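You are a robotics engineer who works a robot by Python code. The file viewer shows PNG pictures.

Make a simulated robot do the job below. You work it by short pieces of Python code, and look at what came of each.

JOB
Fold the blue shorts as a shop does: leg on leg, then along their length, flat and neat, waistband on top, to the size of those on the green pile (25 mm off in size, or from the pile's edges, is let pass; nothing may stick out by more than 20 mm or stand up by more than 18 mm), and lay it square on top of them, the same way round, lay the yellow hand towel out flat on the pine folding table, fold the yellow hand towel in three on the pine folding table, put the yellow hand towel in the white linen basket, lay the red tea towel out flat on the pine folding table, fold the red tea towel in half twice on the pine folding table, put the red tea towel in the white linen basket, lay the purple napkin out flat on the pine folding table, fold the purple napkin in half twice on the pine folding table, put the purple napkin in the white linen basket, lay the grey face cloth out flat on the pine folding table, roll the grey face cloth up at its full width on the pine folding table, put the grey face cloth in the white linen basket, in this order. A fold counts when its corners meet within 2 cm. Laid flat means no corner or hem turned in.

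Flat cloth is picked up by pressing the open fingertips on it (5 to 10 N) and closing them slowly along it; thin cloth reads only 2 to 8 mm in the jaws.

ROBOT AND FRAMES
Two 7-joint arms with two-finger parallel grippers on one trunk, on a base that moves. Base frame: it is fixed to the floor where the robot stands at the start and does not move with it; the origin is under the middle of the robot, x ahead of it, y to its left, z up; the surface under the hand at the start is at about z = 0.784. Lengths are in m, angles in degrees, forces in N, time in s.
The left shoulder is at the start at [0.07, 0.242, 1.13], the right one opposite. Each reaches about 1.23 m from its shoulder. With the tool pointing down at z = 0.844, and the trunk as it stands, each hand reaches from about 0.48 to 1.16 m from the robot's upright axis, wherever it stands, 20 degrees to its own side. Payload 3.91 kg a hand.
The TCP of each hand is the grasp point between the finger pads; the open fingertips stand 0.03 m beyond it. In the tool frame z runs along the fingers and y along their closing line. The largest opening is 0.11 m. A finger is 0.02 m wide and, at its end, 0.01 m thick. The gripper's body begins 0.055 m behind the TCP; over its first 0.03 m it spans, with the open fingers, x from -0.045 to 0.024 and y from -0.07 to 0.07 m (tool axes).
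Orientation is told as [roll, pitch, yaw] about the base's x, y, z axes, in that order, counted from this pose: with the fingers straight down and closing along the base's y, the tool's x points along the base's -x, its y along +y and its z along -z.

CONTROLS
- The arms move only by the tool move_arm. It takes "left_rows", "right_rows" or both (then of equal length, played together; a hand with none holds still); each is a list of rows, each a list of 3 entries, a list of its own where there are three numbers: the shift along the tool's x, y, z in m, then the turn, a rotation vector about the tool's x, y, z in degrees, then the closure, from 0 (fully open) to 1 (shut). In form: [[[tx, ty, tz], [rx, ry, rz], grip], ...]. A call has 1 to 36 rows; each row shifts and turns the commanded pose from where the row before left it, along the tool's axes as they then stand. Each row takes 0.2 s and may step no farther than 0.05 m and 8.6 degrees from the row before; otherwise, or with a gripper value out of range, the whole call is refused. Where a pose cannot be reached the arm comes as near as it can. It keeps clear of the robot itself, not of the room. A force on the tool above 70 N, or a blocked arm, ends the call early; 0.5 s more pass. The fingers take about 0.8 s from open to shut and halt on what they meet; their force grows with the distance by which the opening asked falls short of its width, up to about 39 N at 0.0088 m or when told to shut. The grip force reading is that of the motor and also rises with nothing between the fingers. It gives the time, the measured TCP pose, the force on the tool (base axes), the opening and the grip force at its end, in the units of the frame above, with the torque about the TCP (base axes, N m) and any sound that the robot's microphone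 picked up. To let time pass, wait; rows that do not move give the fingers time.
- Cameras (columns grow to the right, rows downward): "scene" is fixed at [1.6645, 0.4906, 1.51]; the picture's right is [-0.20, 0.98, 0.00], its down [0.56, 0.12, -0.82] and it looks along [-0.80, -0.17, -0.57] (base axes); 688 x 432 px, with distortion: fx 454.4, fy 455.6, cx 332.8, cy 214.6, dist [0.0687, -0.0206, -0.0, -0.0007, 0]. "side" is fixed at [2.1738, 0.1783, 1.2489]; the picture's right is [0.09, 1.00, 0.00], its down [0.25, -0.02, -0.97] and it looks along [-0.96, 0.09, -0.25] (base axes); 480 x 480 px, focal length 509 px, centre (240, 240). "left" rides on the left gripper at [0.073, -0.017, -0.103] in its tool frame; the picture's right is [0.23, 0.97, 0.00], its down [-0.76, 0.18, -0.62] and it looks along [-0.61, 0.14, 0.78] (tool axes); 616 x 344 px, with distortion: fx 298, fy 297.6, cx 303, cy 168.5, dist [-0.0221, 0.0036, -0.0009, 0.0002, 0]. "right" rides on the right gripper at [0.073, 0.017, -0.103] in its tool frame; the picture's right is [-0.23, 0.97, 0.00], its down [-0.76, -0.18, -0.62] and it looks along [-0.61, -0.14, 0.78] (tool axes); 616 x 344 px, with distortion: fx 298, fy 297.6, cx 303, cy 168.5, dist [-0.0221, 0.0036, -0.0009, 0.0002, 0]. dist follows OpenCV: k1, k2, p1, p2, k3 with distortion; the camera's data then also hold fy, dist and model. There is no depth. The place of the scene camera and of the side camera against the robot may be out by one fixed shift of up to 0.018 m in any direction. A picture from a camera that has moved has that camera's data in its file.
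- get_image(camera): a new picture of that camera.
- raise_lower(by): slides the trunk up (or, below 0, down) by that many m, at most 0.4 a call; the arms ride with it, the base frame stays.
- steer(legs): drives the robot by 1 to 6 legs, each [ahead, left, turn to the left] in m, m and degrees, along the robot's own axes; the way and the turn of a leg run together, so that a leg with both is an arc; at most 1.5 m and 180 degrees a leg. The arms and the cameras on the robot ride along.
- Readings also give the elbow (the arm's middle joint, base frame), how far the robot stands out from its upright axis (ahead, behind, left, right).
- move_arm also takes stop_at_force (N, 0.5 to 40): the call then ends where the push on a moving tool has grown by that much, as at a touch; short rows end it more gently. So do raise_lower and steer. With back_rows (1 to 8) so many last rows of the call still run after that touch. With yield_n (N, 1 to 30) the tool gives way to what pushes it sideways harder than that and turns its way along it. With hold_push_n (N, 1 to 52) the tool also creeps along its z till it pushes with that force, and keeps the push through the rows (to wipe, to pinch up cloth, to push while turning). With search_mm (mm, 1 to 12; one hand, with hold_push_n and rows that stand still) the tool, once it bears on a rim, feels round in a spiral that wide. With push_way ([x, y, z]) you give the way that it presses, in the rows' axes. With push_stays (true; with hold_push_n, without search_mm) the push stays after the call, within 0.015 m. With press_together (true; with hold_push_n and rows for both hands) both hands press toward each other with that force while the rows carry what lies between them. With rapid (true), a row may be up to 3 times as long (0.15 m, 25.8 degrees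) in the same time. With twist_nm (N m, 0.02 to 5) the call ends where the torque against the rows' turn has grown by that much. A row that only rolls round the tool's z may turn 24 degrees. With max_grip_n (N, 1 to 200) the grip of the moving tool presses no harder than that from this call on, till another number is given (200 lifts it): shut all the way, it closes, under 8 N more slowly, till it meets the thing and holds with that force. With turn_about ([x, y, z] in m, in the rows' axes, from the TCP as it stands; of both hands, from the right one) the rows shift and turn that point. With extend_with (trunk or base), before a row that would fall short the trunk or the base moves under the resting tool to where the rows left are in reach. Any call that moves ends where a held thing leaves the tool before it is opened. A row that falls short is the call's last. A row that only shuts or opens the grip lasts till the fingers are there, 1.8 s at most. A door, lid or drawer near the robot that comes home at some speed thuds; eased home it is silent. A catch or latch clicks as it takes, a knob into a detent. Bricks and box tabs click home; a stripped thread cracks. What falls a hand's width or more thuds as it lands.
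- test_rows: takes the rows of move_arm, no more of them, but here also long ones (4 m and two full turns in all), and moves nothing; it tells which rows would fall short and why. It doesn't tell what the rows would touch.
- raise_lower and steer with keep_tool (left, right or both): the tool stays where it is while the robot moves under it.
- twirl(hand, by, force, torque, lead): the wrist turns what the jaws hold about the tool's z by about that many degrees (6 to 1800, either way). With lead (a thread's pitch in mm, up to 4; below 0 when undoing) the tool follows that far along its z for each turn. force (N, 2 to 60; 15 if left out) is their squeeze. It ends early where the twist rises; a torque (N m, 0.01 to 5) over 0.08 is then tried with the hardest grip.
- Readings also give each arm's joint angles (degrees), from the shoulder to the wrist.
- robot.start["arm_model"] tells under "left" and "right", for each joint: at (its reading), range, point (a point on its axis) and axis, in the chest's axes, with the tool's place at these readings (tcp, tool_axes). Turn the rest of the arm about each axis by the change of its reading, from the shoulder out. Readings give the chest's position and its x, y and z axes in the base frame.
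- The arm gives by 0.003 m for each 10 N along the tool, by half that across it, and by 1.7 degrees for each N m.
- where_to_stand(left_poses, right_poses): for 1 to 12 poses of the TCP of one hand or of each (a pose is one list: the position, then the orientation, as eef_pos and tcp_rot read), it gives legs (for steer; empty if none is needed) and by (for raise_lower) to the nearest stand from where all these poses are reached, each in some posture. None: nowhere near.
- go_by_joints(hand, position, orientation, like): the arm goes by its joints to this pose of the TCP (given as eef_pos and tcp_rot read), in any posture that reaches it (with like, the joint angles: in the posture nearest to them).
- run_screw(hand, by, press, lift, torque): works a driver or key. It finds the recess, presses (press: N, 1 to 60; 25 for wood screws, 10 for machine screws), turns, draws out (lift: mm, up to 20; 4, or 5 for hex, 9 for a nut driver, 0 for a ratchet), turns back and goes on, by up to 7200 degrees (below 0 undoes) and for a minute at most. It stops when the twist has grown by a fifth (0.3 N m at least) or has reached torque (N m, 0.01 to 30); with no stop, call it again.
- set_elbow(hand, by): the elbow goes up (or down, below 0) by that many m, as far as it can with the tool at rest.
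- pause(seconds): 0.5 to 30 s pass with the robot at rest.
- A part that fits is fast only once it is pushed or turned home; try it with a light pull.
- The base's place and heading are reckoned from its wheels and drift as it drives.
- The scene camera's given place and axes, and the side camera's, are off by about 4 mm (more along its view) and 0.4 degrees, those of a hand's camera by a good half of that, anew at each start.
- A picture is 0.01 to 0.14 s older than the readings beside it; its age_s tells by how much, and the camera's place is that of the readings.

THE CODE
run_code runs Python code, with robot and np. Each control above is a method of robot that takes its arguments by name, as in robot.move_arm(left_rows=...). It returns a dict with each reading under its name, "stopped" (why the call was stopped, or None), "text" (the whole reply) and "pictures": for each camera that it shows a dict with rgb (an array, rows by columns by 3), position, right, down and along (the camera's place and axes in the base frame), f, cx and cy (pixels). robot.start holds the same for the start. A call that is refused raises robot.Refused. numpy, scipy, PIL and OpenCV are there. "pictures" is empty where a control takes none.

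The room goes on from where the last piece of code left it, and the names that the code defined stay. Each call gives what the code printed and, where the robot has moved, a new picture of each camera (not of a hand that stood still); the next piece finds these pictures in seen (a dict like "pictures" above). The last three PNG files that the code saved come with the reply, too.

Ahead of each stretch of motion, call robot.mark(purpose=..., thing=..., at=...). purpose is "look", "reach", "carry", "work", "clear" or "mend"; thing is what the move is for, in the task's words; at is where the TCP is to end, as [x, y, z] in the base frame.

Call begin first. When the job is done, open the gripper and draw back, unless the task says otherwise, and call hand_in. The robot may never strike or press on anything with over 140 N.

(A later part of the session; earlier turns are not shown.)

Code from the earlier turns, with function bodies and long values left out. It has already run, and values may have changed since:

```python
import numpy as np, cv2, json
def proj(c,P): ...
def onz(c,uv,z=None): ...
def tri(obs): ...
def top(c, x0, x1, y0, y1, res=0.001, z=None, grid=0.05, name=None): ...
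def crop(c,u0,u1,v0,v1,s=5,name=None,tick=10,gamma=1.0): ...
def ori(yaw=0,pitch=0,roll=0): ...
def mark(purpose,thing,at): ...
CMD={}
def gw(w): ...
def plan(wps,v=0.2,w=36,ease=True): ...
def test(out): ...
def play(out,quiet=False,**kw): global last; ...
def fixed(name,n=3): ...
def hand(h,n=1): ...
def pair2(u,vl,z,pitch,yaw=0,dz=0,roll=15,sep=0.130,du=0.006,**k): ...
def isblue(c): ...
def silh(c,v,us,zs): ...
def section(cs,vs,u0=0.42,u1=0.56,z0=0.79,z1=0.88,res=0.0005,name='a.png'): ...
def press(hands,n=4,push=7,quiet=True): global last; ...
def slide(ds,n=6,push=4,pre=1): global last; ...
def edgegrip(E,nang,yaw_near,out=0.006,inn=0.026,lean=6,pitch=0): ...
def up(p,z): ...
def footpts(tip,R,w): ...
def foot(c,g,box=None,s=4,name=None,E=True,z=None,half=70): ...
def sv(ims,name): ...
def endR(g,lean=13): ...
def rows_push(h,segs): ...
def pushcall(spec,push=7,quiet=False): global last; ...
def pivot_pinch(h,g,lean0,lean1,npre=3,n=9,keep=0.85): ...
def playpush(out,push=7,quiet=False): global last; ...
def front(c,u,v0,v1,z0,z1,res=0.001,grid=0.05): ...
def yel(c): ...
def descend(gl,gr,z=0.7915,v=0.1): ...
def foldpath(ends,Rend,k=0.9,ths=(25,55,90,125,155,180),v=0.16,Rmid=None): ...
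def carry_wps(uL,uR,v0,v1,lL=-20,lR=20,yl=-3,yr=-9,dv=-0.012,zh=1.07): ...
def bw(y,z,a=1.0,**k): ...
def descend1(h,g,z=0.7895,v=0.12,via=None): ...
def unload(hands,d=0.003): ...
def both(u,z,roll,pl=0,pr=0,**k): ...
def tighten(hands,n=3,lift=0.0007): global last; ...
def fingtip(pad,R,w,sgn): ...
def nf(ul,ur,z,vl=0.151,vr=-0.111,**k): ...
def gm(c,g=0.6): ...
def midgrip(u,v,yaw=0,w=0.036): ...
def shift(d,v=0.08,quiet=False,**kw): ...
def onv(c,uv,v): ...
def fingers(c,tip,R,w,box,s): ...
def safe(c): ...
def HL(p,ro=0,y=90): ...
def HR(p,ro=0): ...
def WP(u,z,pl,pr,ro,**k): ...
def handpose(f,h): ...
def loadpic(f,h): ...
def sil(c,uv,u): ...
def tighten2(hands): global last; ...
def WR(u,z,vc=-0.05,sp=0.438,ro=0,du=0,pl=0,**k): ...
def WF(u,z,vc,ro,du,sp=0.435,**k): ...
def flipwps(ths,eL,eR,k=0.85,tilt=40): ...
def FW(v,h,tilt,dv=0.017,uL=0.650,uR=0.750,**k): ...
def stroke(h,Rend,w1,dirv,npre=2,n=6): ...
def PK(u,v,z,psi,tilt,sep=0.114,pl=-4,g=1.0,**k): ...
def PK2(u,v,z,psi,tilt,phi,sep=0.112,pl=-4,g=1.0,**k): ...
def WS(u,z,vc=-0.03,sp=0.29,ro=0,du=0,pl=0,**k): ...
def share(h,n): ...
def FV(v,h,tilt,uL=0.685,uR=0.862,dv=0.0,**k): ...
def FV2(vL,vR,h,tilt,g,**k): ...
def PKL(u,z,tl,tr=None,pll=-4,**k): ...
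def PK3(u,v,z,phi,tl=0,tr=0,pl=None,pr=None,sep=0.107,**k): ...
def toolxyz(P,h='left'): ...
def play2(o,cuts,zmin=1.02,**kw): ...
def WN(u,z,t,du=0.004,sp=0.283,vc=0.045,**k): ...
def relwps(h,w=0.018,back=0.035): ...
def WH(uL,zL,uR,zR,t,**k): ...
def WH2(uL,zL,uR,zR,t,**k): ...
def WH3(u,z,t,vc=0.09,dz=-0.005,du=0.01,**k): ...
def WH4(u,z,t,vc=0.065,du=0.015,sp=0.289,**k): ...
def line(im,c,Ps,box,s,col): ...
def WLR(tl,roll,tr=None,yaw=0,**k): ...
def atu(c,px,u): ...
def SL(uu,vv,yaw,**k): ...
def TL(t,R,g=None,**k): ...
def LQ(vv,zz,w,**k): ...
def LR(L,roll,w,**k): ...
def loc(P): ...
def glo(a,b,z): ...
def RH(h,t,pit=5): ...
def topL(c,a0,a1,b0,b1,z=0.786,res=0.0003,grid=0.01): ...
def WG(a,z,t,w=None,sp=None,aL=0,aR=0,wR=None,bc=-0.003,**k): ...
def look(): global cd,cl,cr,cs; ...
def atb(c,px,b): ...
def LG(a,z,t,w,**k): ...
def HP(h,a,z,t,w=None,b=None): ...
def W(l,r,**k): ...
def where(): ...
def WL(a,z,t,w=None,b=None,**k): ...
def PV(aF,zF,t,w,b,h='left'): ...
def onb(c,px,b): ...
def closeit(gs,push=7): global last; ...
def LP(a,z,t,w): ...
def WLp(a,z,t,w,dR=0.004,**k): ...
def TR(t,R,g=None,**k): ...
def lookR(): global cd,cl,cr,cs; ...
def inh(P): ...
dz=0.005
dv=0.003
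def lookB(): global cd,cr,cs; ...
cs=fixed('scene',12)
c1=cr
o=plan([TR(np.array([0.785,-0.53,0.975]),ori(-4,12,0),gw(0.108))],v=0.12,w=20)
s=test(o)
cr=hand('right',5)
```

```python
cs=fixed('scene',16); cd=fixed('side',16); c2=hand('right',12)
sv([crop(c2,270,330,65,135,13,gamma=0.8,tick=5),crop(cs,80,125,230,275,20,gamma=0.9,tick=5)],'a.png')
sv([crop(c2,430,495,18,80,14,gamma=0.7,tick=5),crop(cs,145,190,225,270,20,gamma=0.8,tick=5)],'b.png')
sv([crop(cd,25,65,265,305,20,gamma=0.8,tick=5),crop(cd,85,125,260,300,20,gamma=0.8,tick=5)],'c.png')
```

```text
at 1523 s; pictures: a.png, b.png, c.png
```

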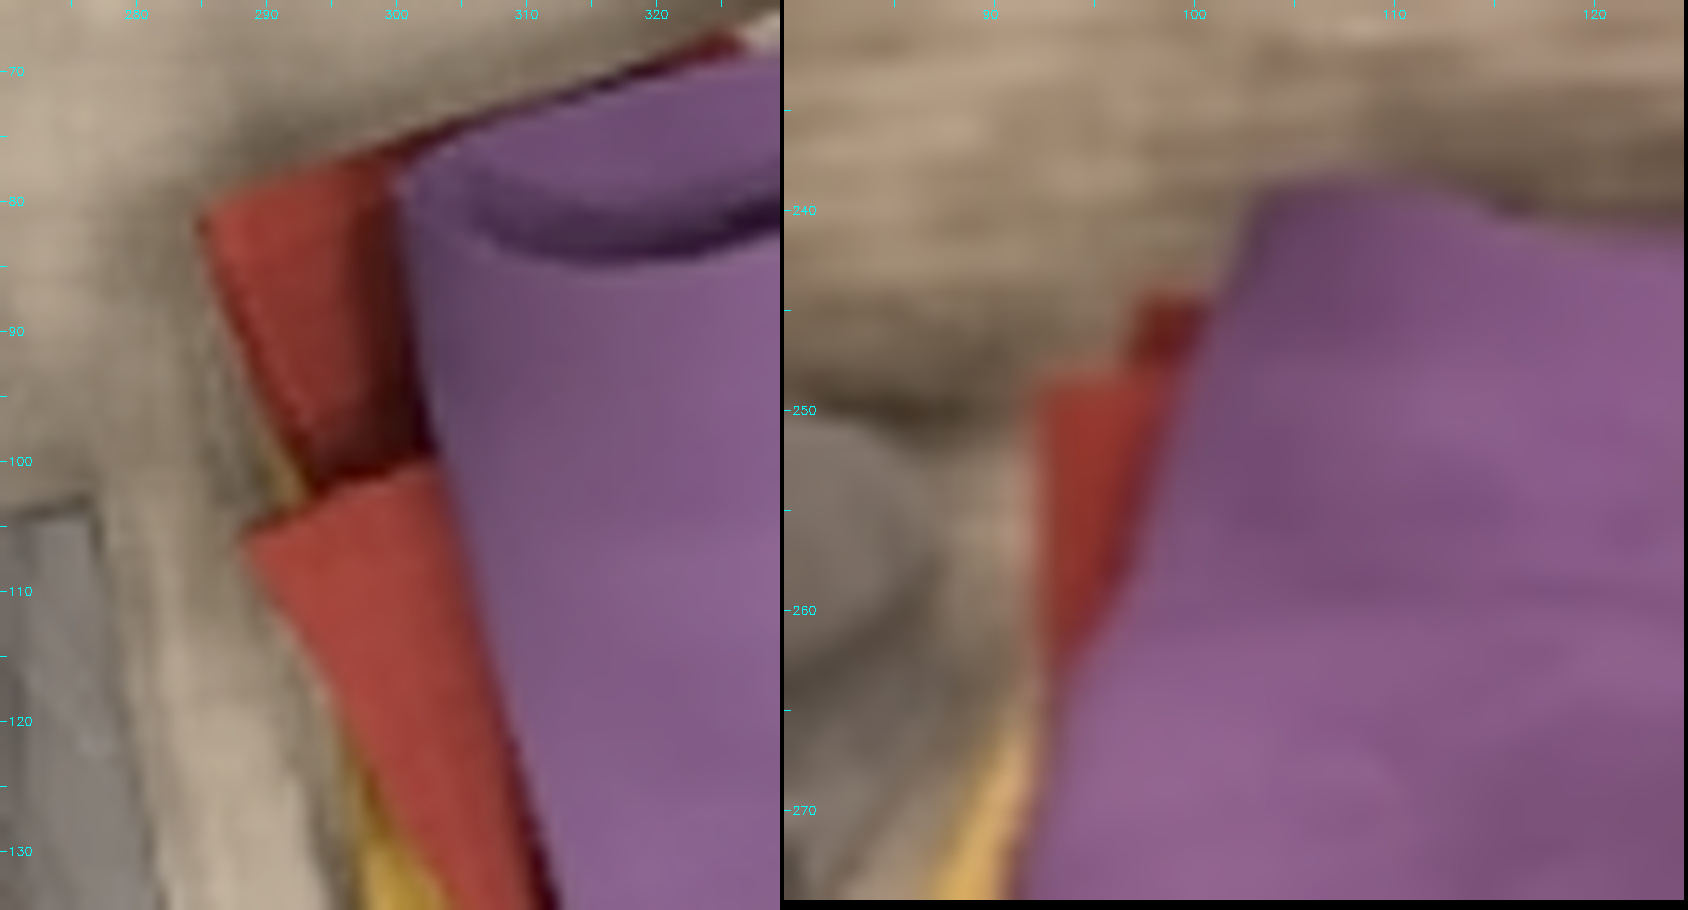

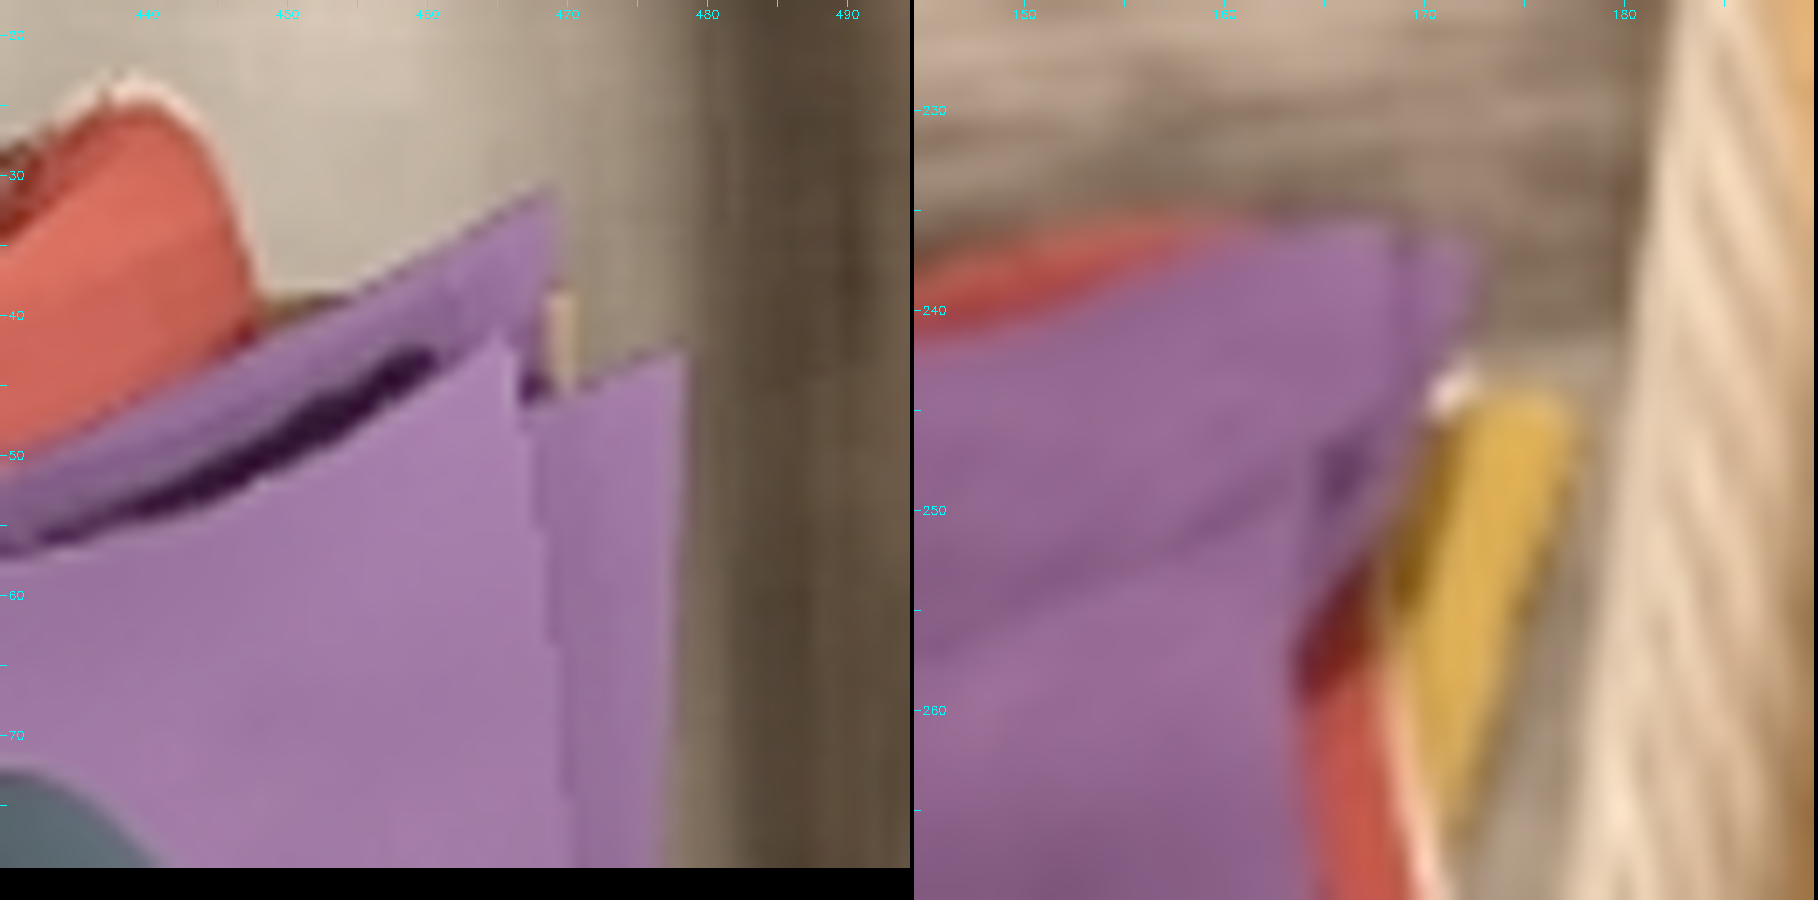

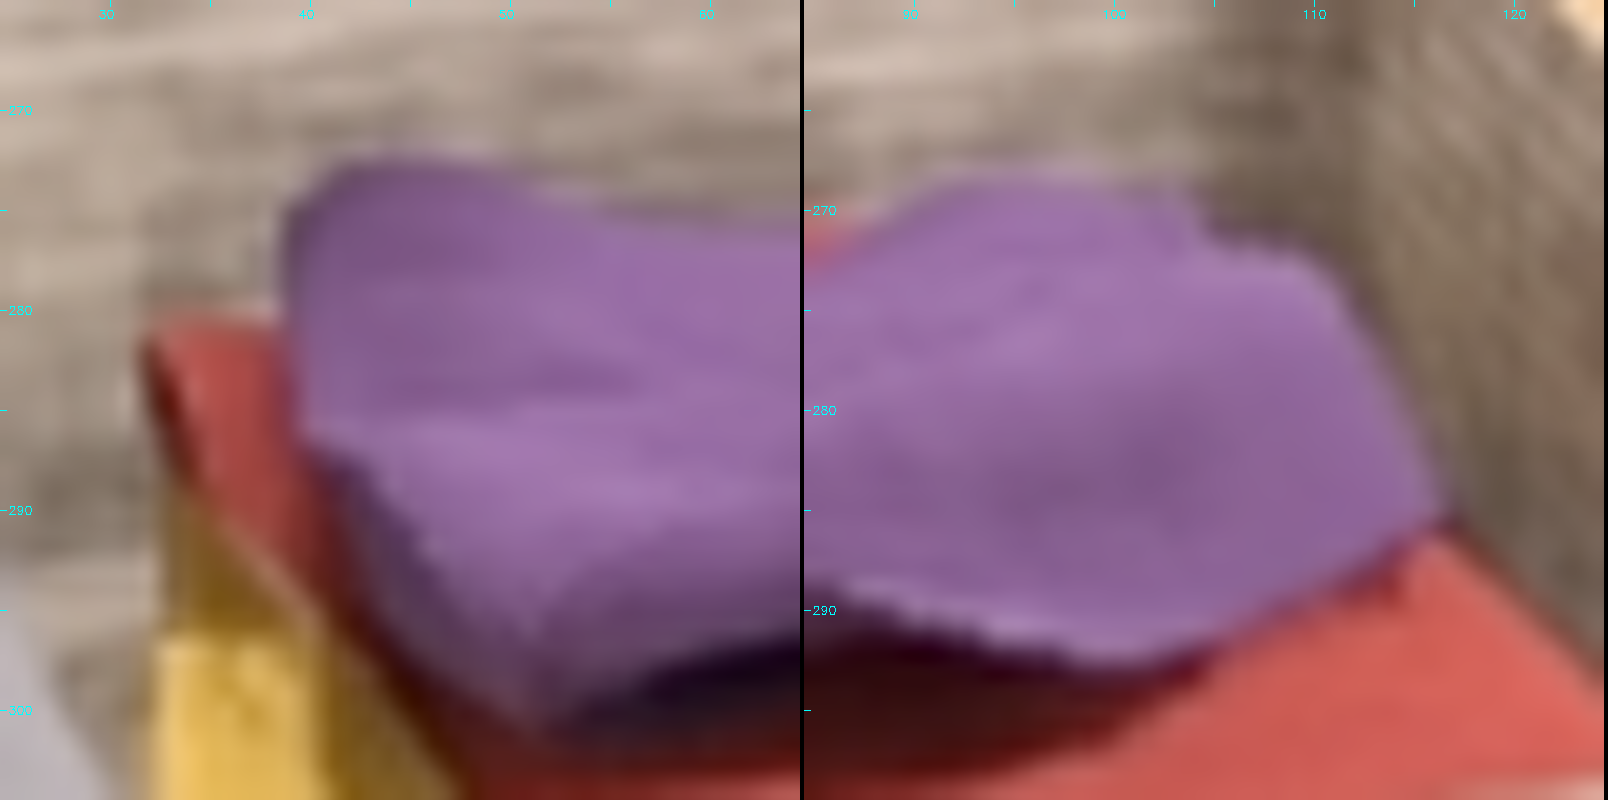

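```python
P1,e=tri([(c2,(284.5,81)),(cs,(96.8,244.3))]); print('red lower',P1.round(4),e)
P2,e=tri([(c2,(288,105.5)),(cs,(92,248.5)),(cd,(31.5,281))]); print('red upper',P2.round(4),e)
print(np.linalg.norm(P1-P2),np.linalg.norm((P1-P2)[:2]))
Q1,e=tri([(c2,(465.5,41)),(cs,(168.5,235.5))]); print('purple top',Q1.round(4),e)
Q2,e=tri([(c2,(478.5,42.5)),(cs,(172.7,236.3))]); print('purple 2',Q2.round(4),e)
for z in (0.825,0.835,0.845): print('purple 3',onz(c2,(469,31),z).round(4),proj(cs,onz(c2,(469,31),z)).round(1))
sv([crop(c1,330,440,130,215,9,gamma=0.9),crop(cs,70,125,295,345,15,gamma=0.9,tick=5)],'a.png')
```

```text
red lower [ 0.7868 -0.5543  0.8246] [[-0.1, 0.2], [0.1, 0.0]]
red upper [ 0.8091 -0.5578  0.8296] [[-0.4, 0.1], [0.3, 0.3], [-0.1, -0.3]]
0.023046346243554058 0.022514559918764956
purple top [ 0.7962 -0.3927  0.835 ] [[0.3, -0.2], [-0.1, 0.1]]
purple 2 [ 0.8007 -0.3824  0.8348] [[-0.1, 0.1], [0.1, -0.0]]
purple 3 [ 0.7908 -0.3853  0.825 ] [172.8 237.2]
purple 3 [ 0.7891 -0.3897  0.835 ] [170.1 233.7]
purple 3 [ 0.7875 -0.394   0.845 ] [167.4 230.1]
at 1523 s; pictures: a.png
```

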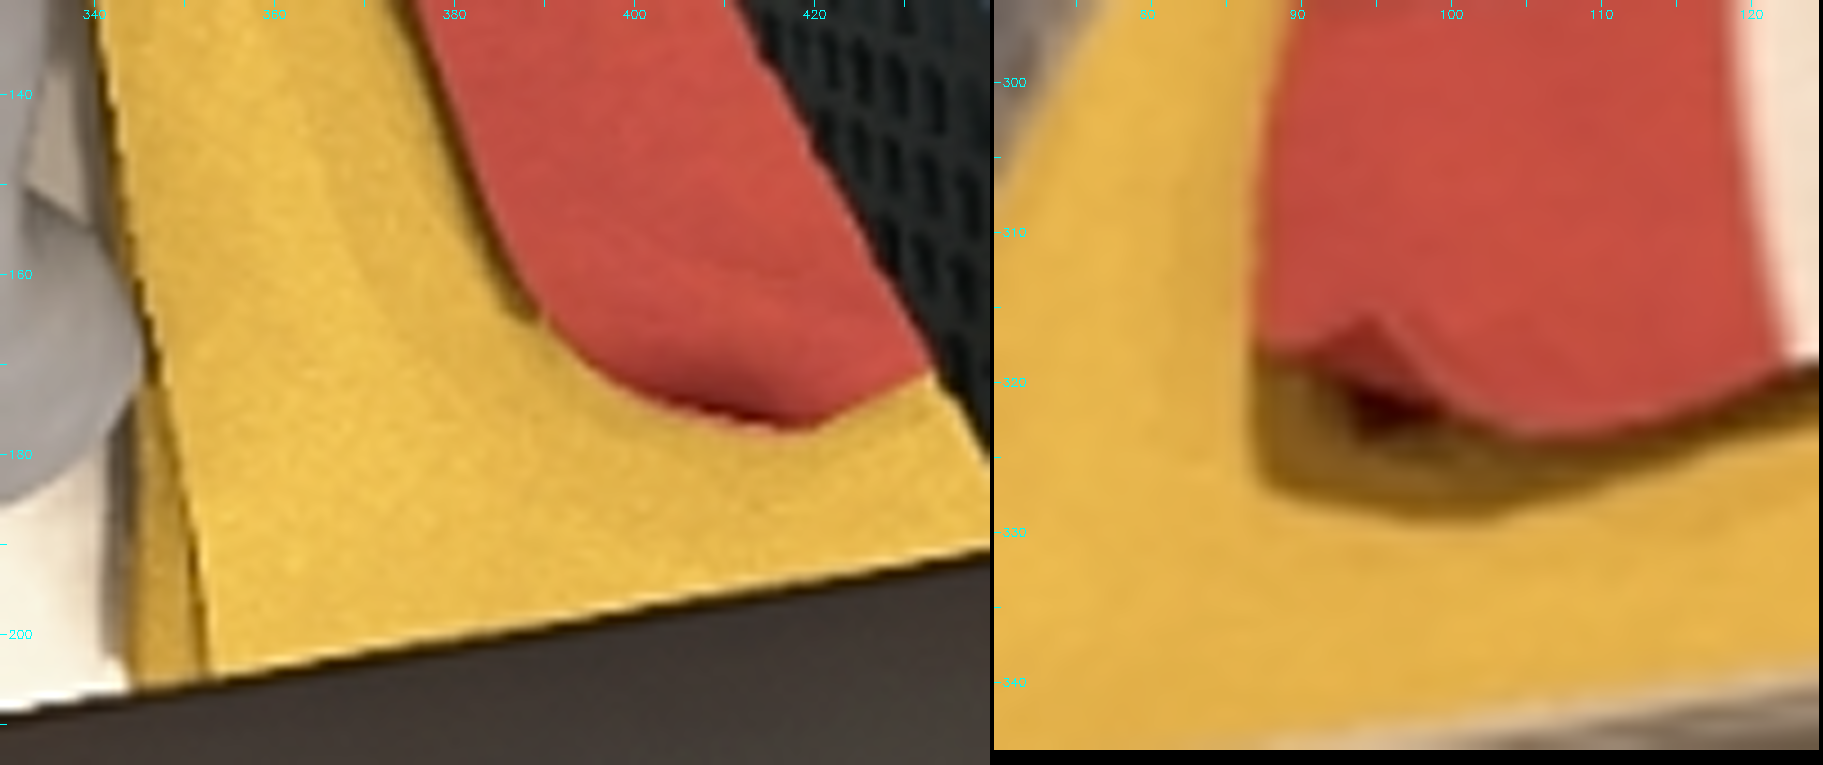

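```python
mark('clear','grey face cloth',np.array([0.56,-0.50,1.10]))
o=plan([TR(np.array([0.555,-0.50,1.07]),ori(-8,8,0),0.0)],v=0.18,w=25)
s=test(o); print(s[:200])
if s.startswith('every'): play(o)
cr=hand('right',5); cs=fixed('scene',10); cd=fixed('side',10)
sv([crop(cr,0,616,0,344,3,gamma=0.9)],'a.png')
sv([top(cr,0.42,0.80,-0.74,-0.33,z=0.84,res=0.00045,grid=0.05),top(cs,0.42,0.80,-0.74,-0.33,z=0.84,res=0.00045,grid=0.05)],'b.png')
sv([crop(cs,0,200,155,400,4,gamma=0.9),crop(cd,0,165,220,370,6,gamma=0.9)],'c.png')
```

```text
every row is in reach
t 1526.3 stopped: None
L [0.6001 0.247  1.0147] ypr [-44.9   0.1   0.3] F [-0.1  0.1  0.5] w 0.0996 g 0.1 q [95, 64, -109, 122, 84, -77, 13] elb [0.32 0.64 1.32]
R [ 0.5606 -0.5007  1.0976] ypr [-8.   8.2  0.3] F [-0.5 -0.4 -0.7] w 0.1088 g 0.0 q [114, 74, -120, 122, -82, 86, -127] elb [ 0.23 -0.83  1.36]
chest [-0.024 -0.077  1.309]
  > right joints allow a turn about the tool's z of: [300.0, -40.0]
  > stops so far: 2
  ! off right [ 0.0014 -0.0001 -0.0021] 0.4
at 1526 s; pictures: scene, right, side, a.png, b.png, c.png
```

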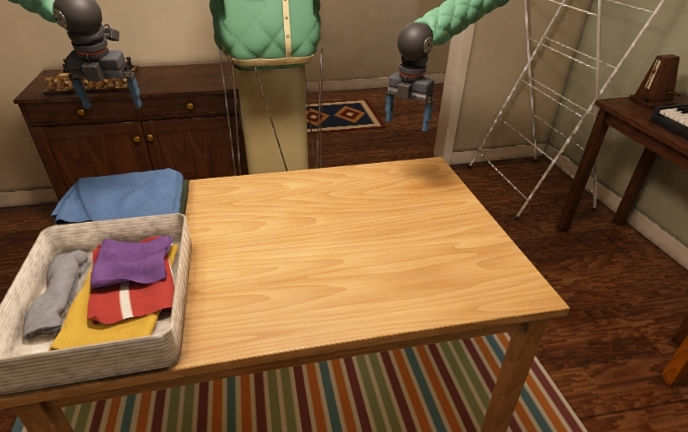

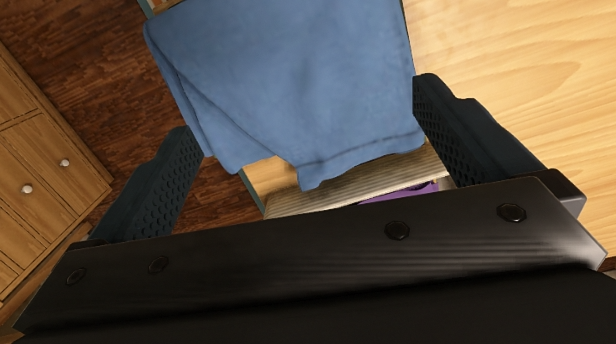

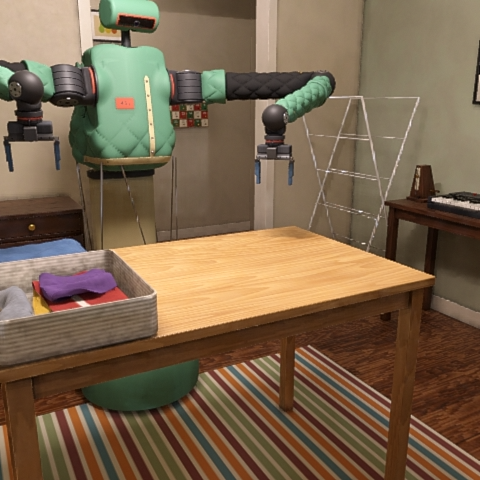

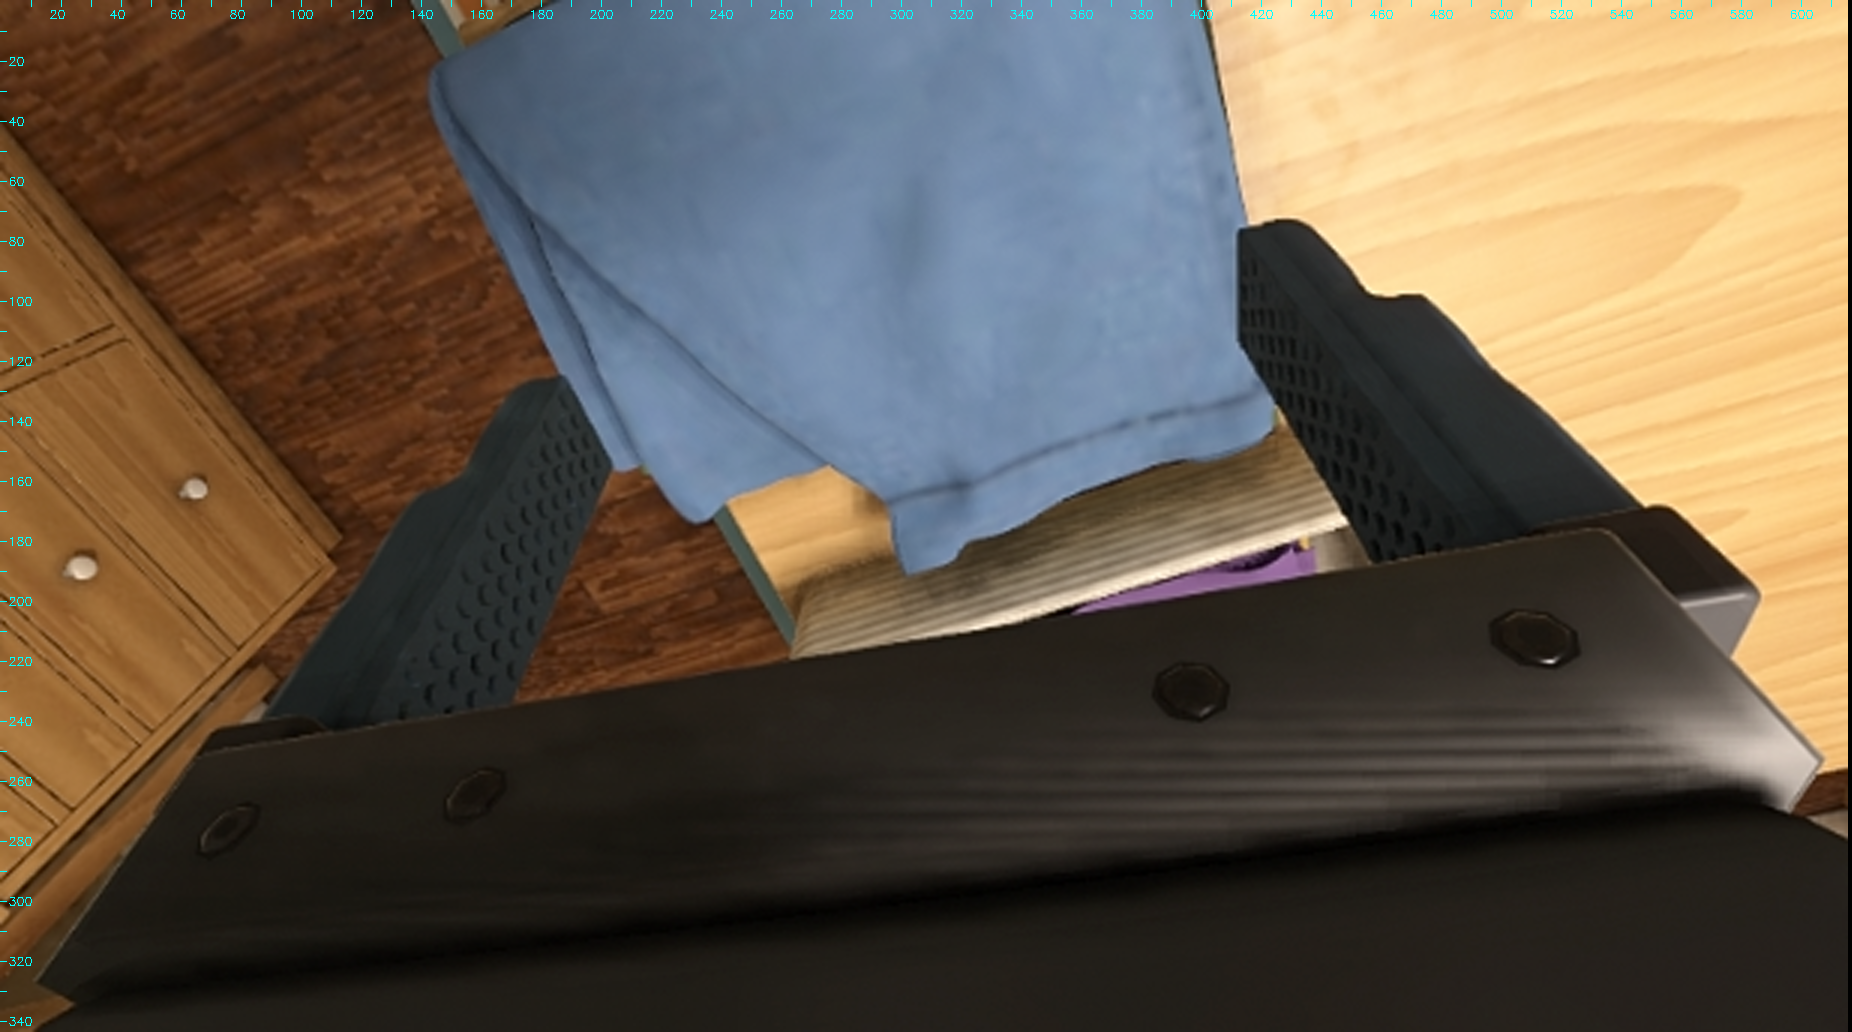

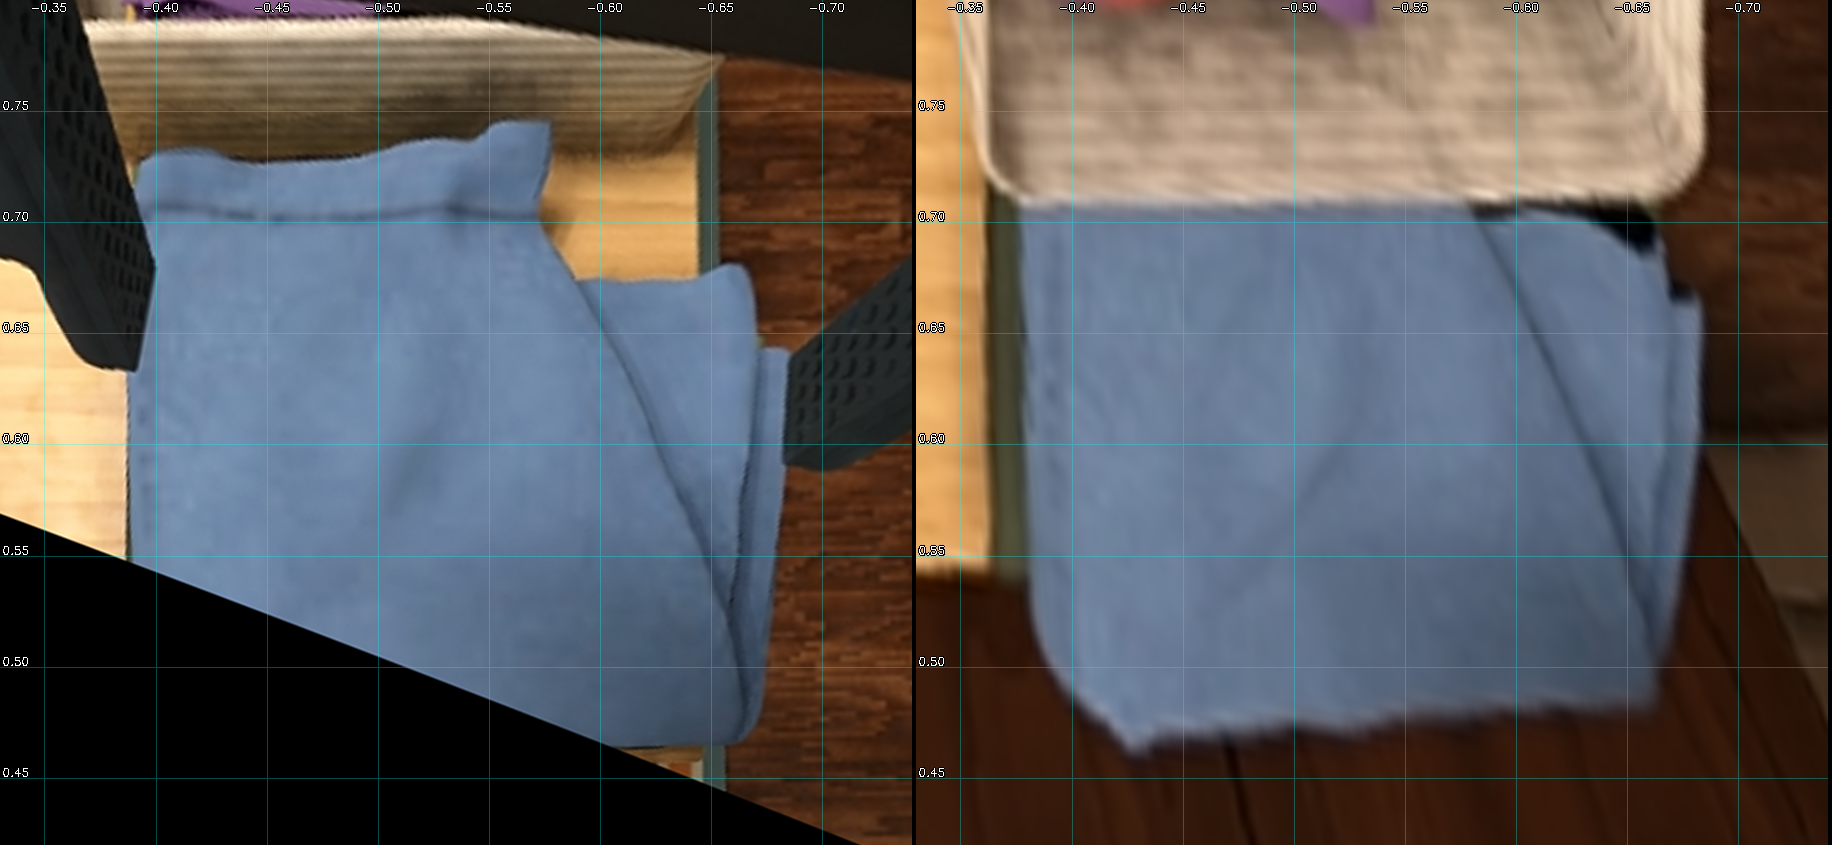

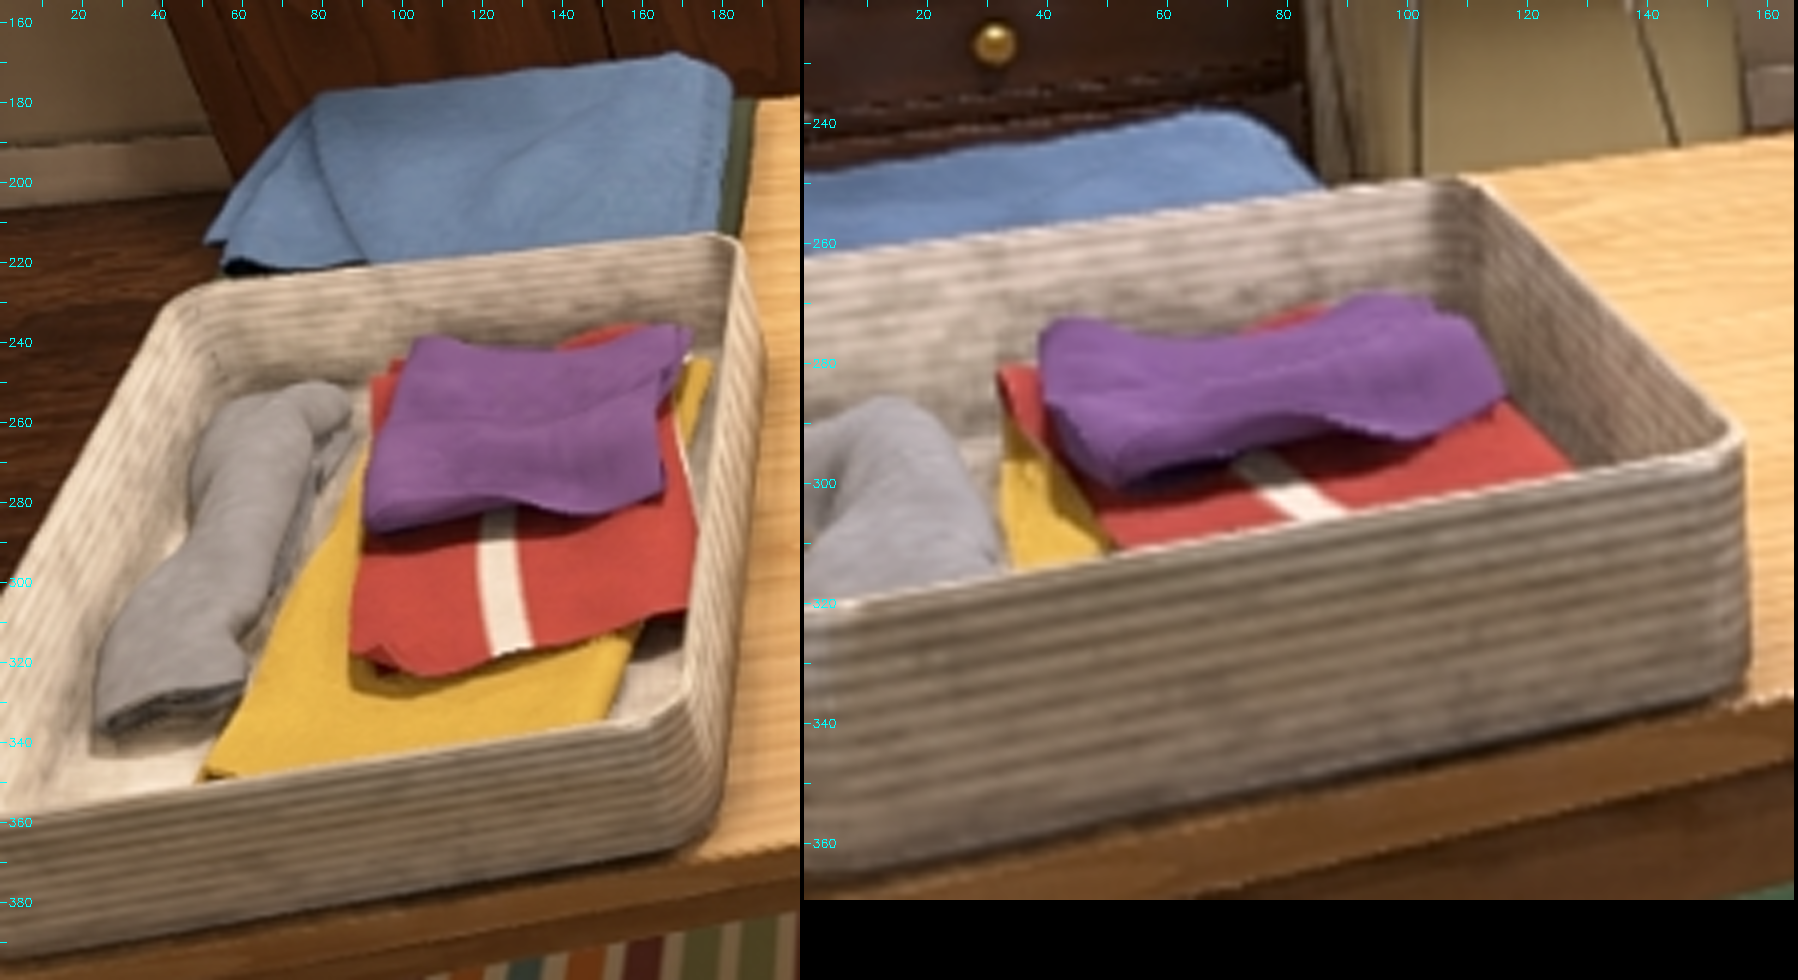

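Request:
hand_in()

```text
Handed in.
```

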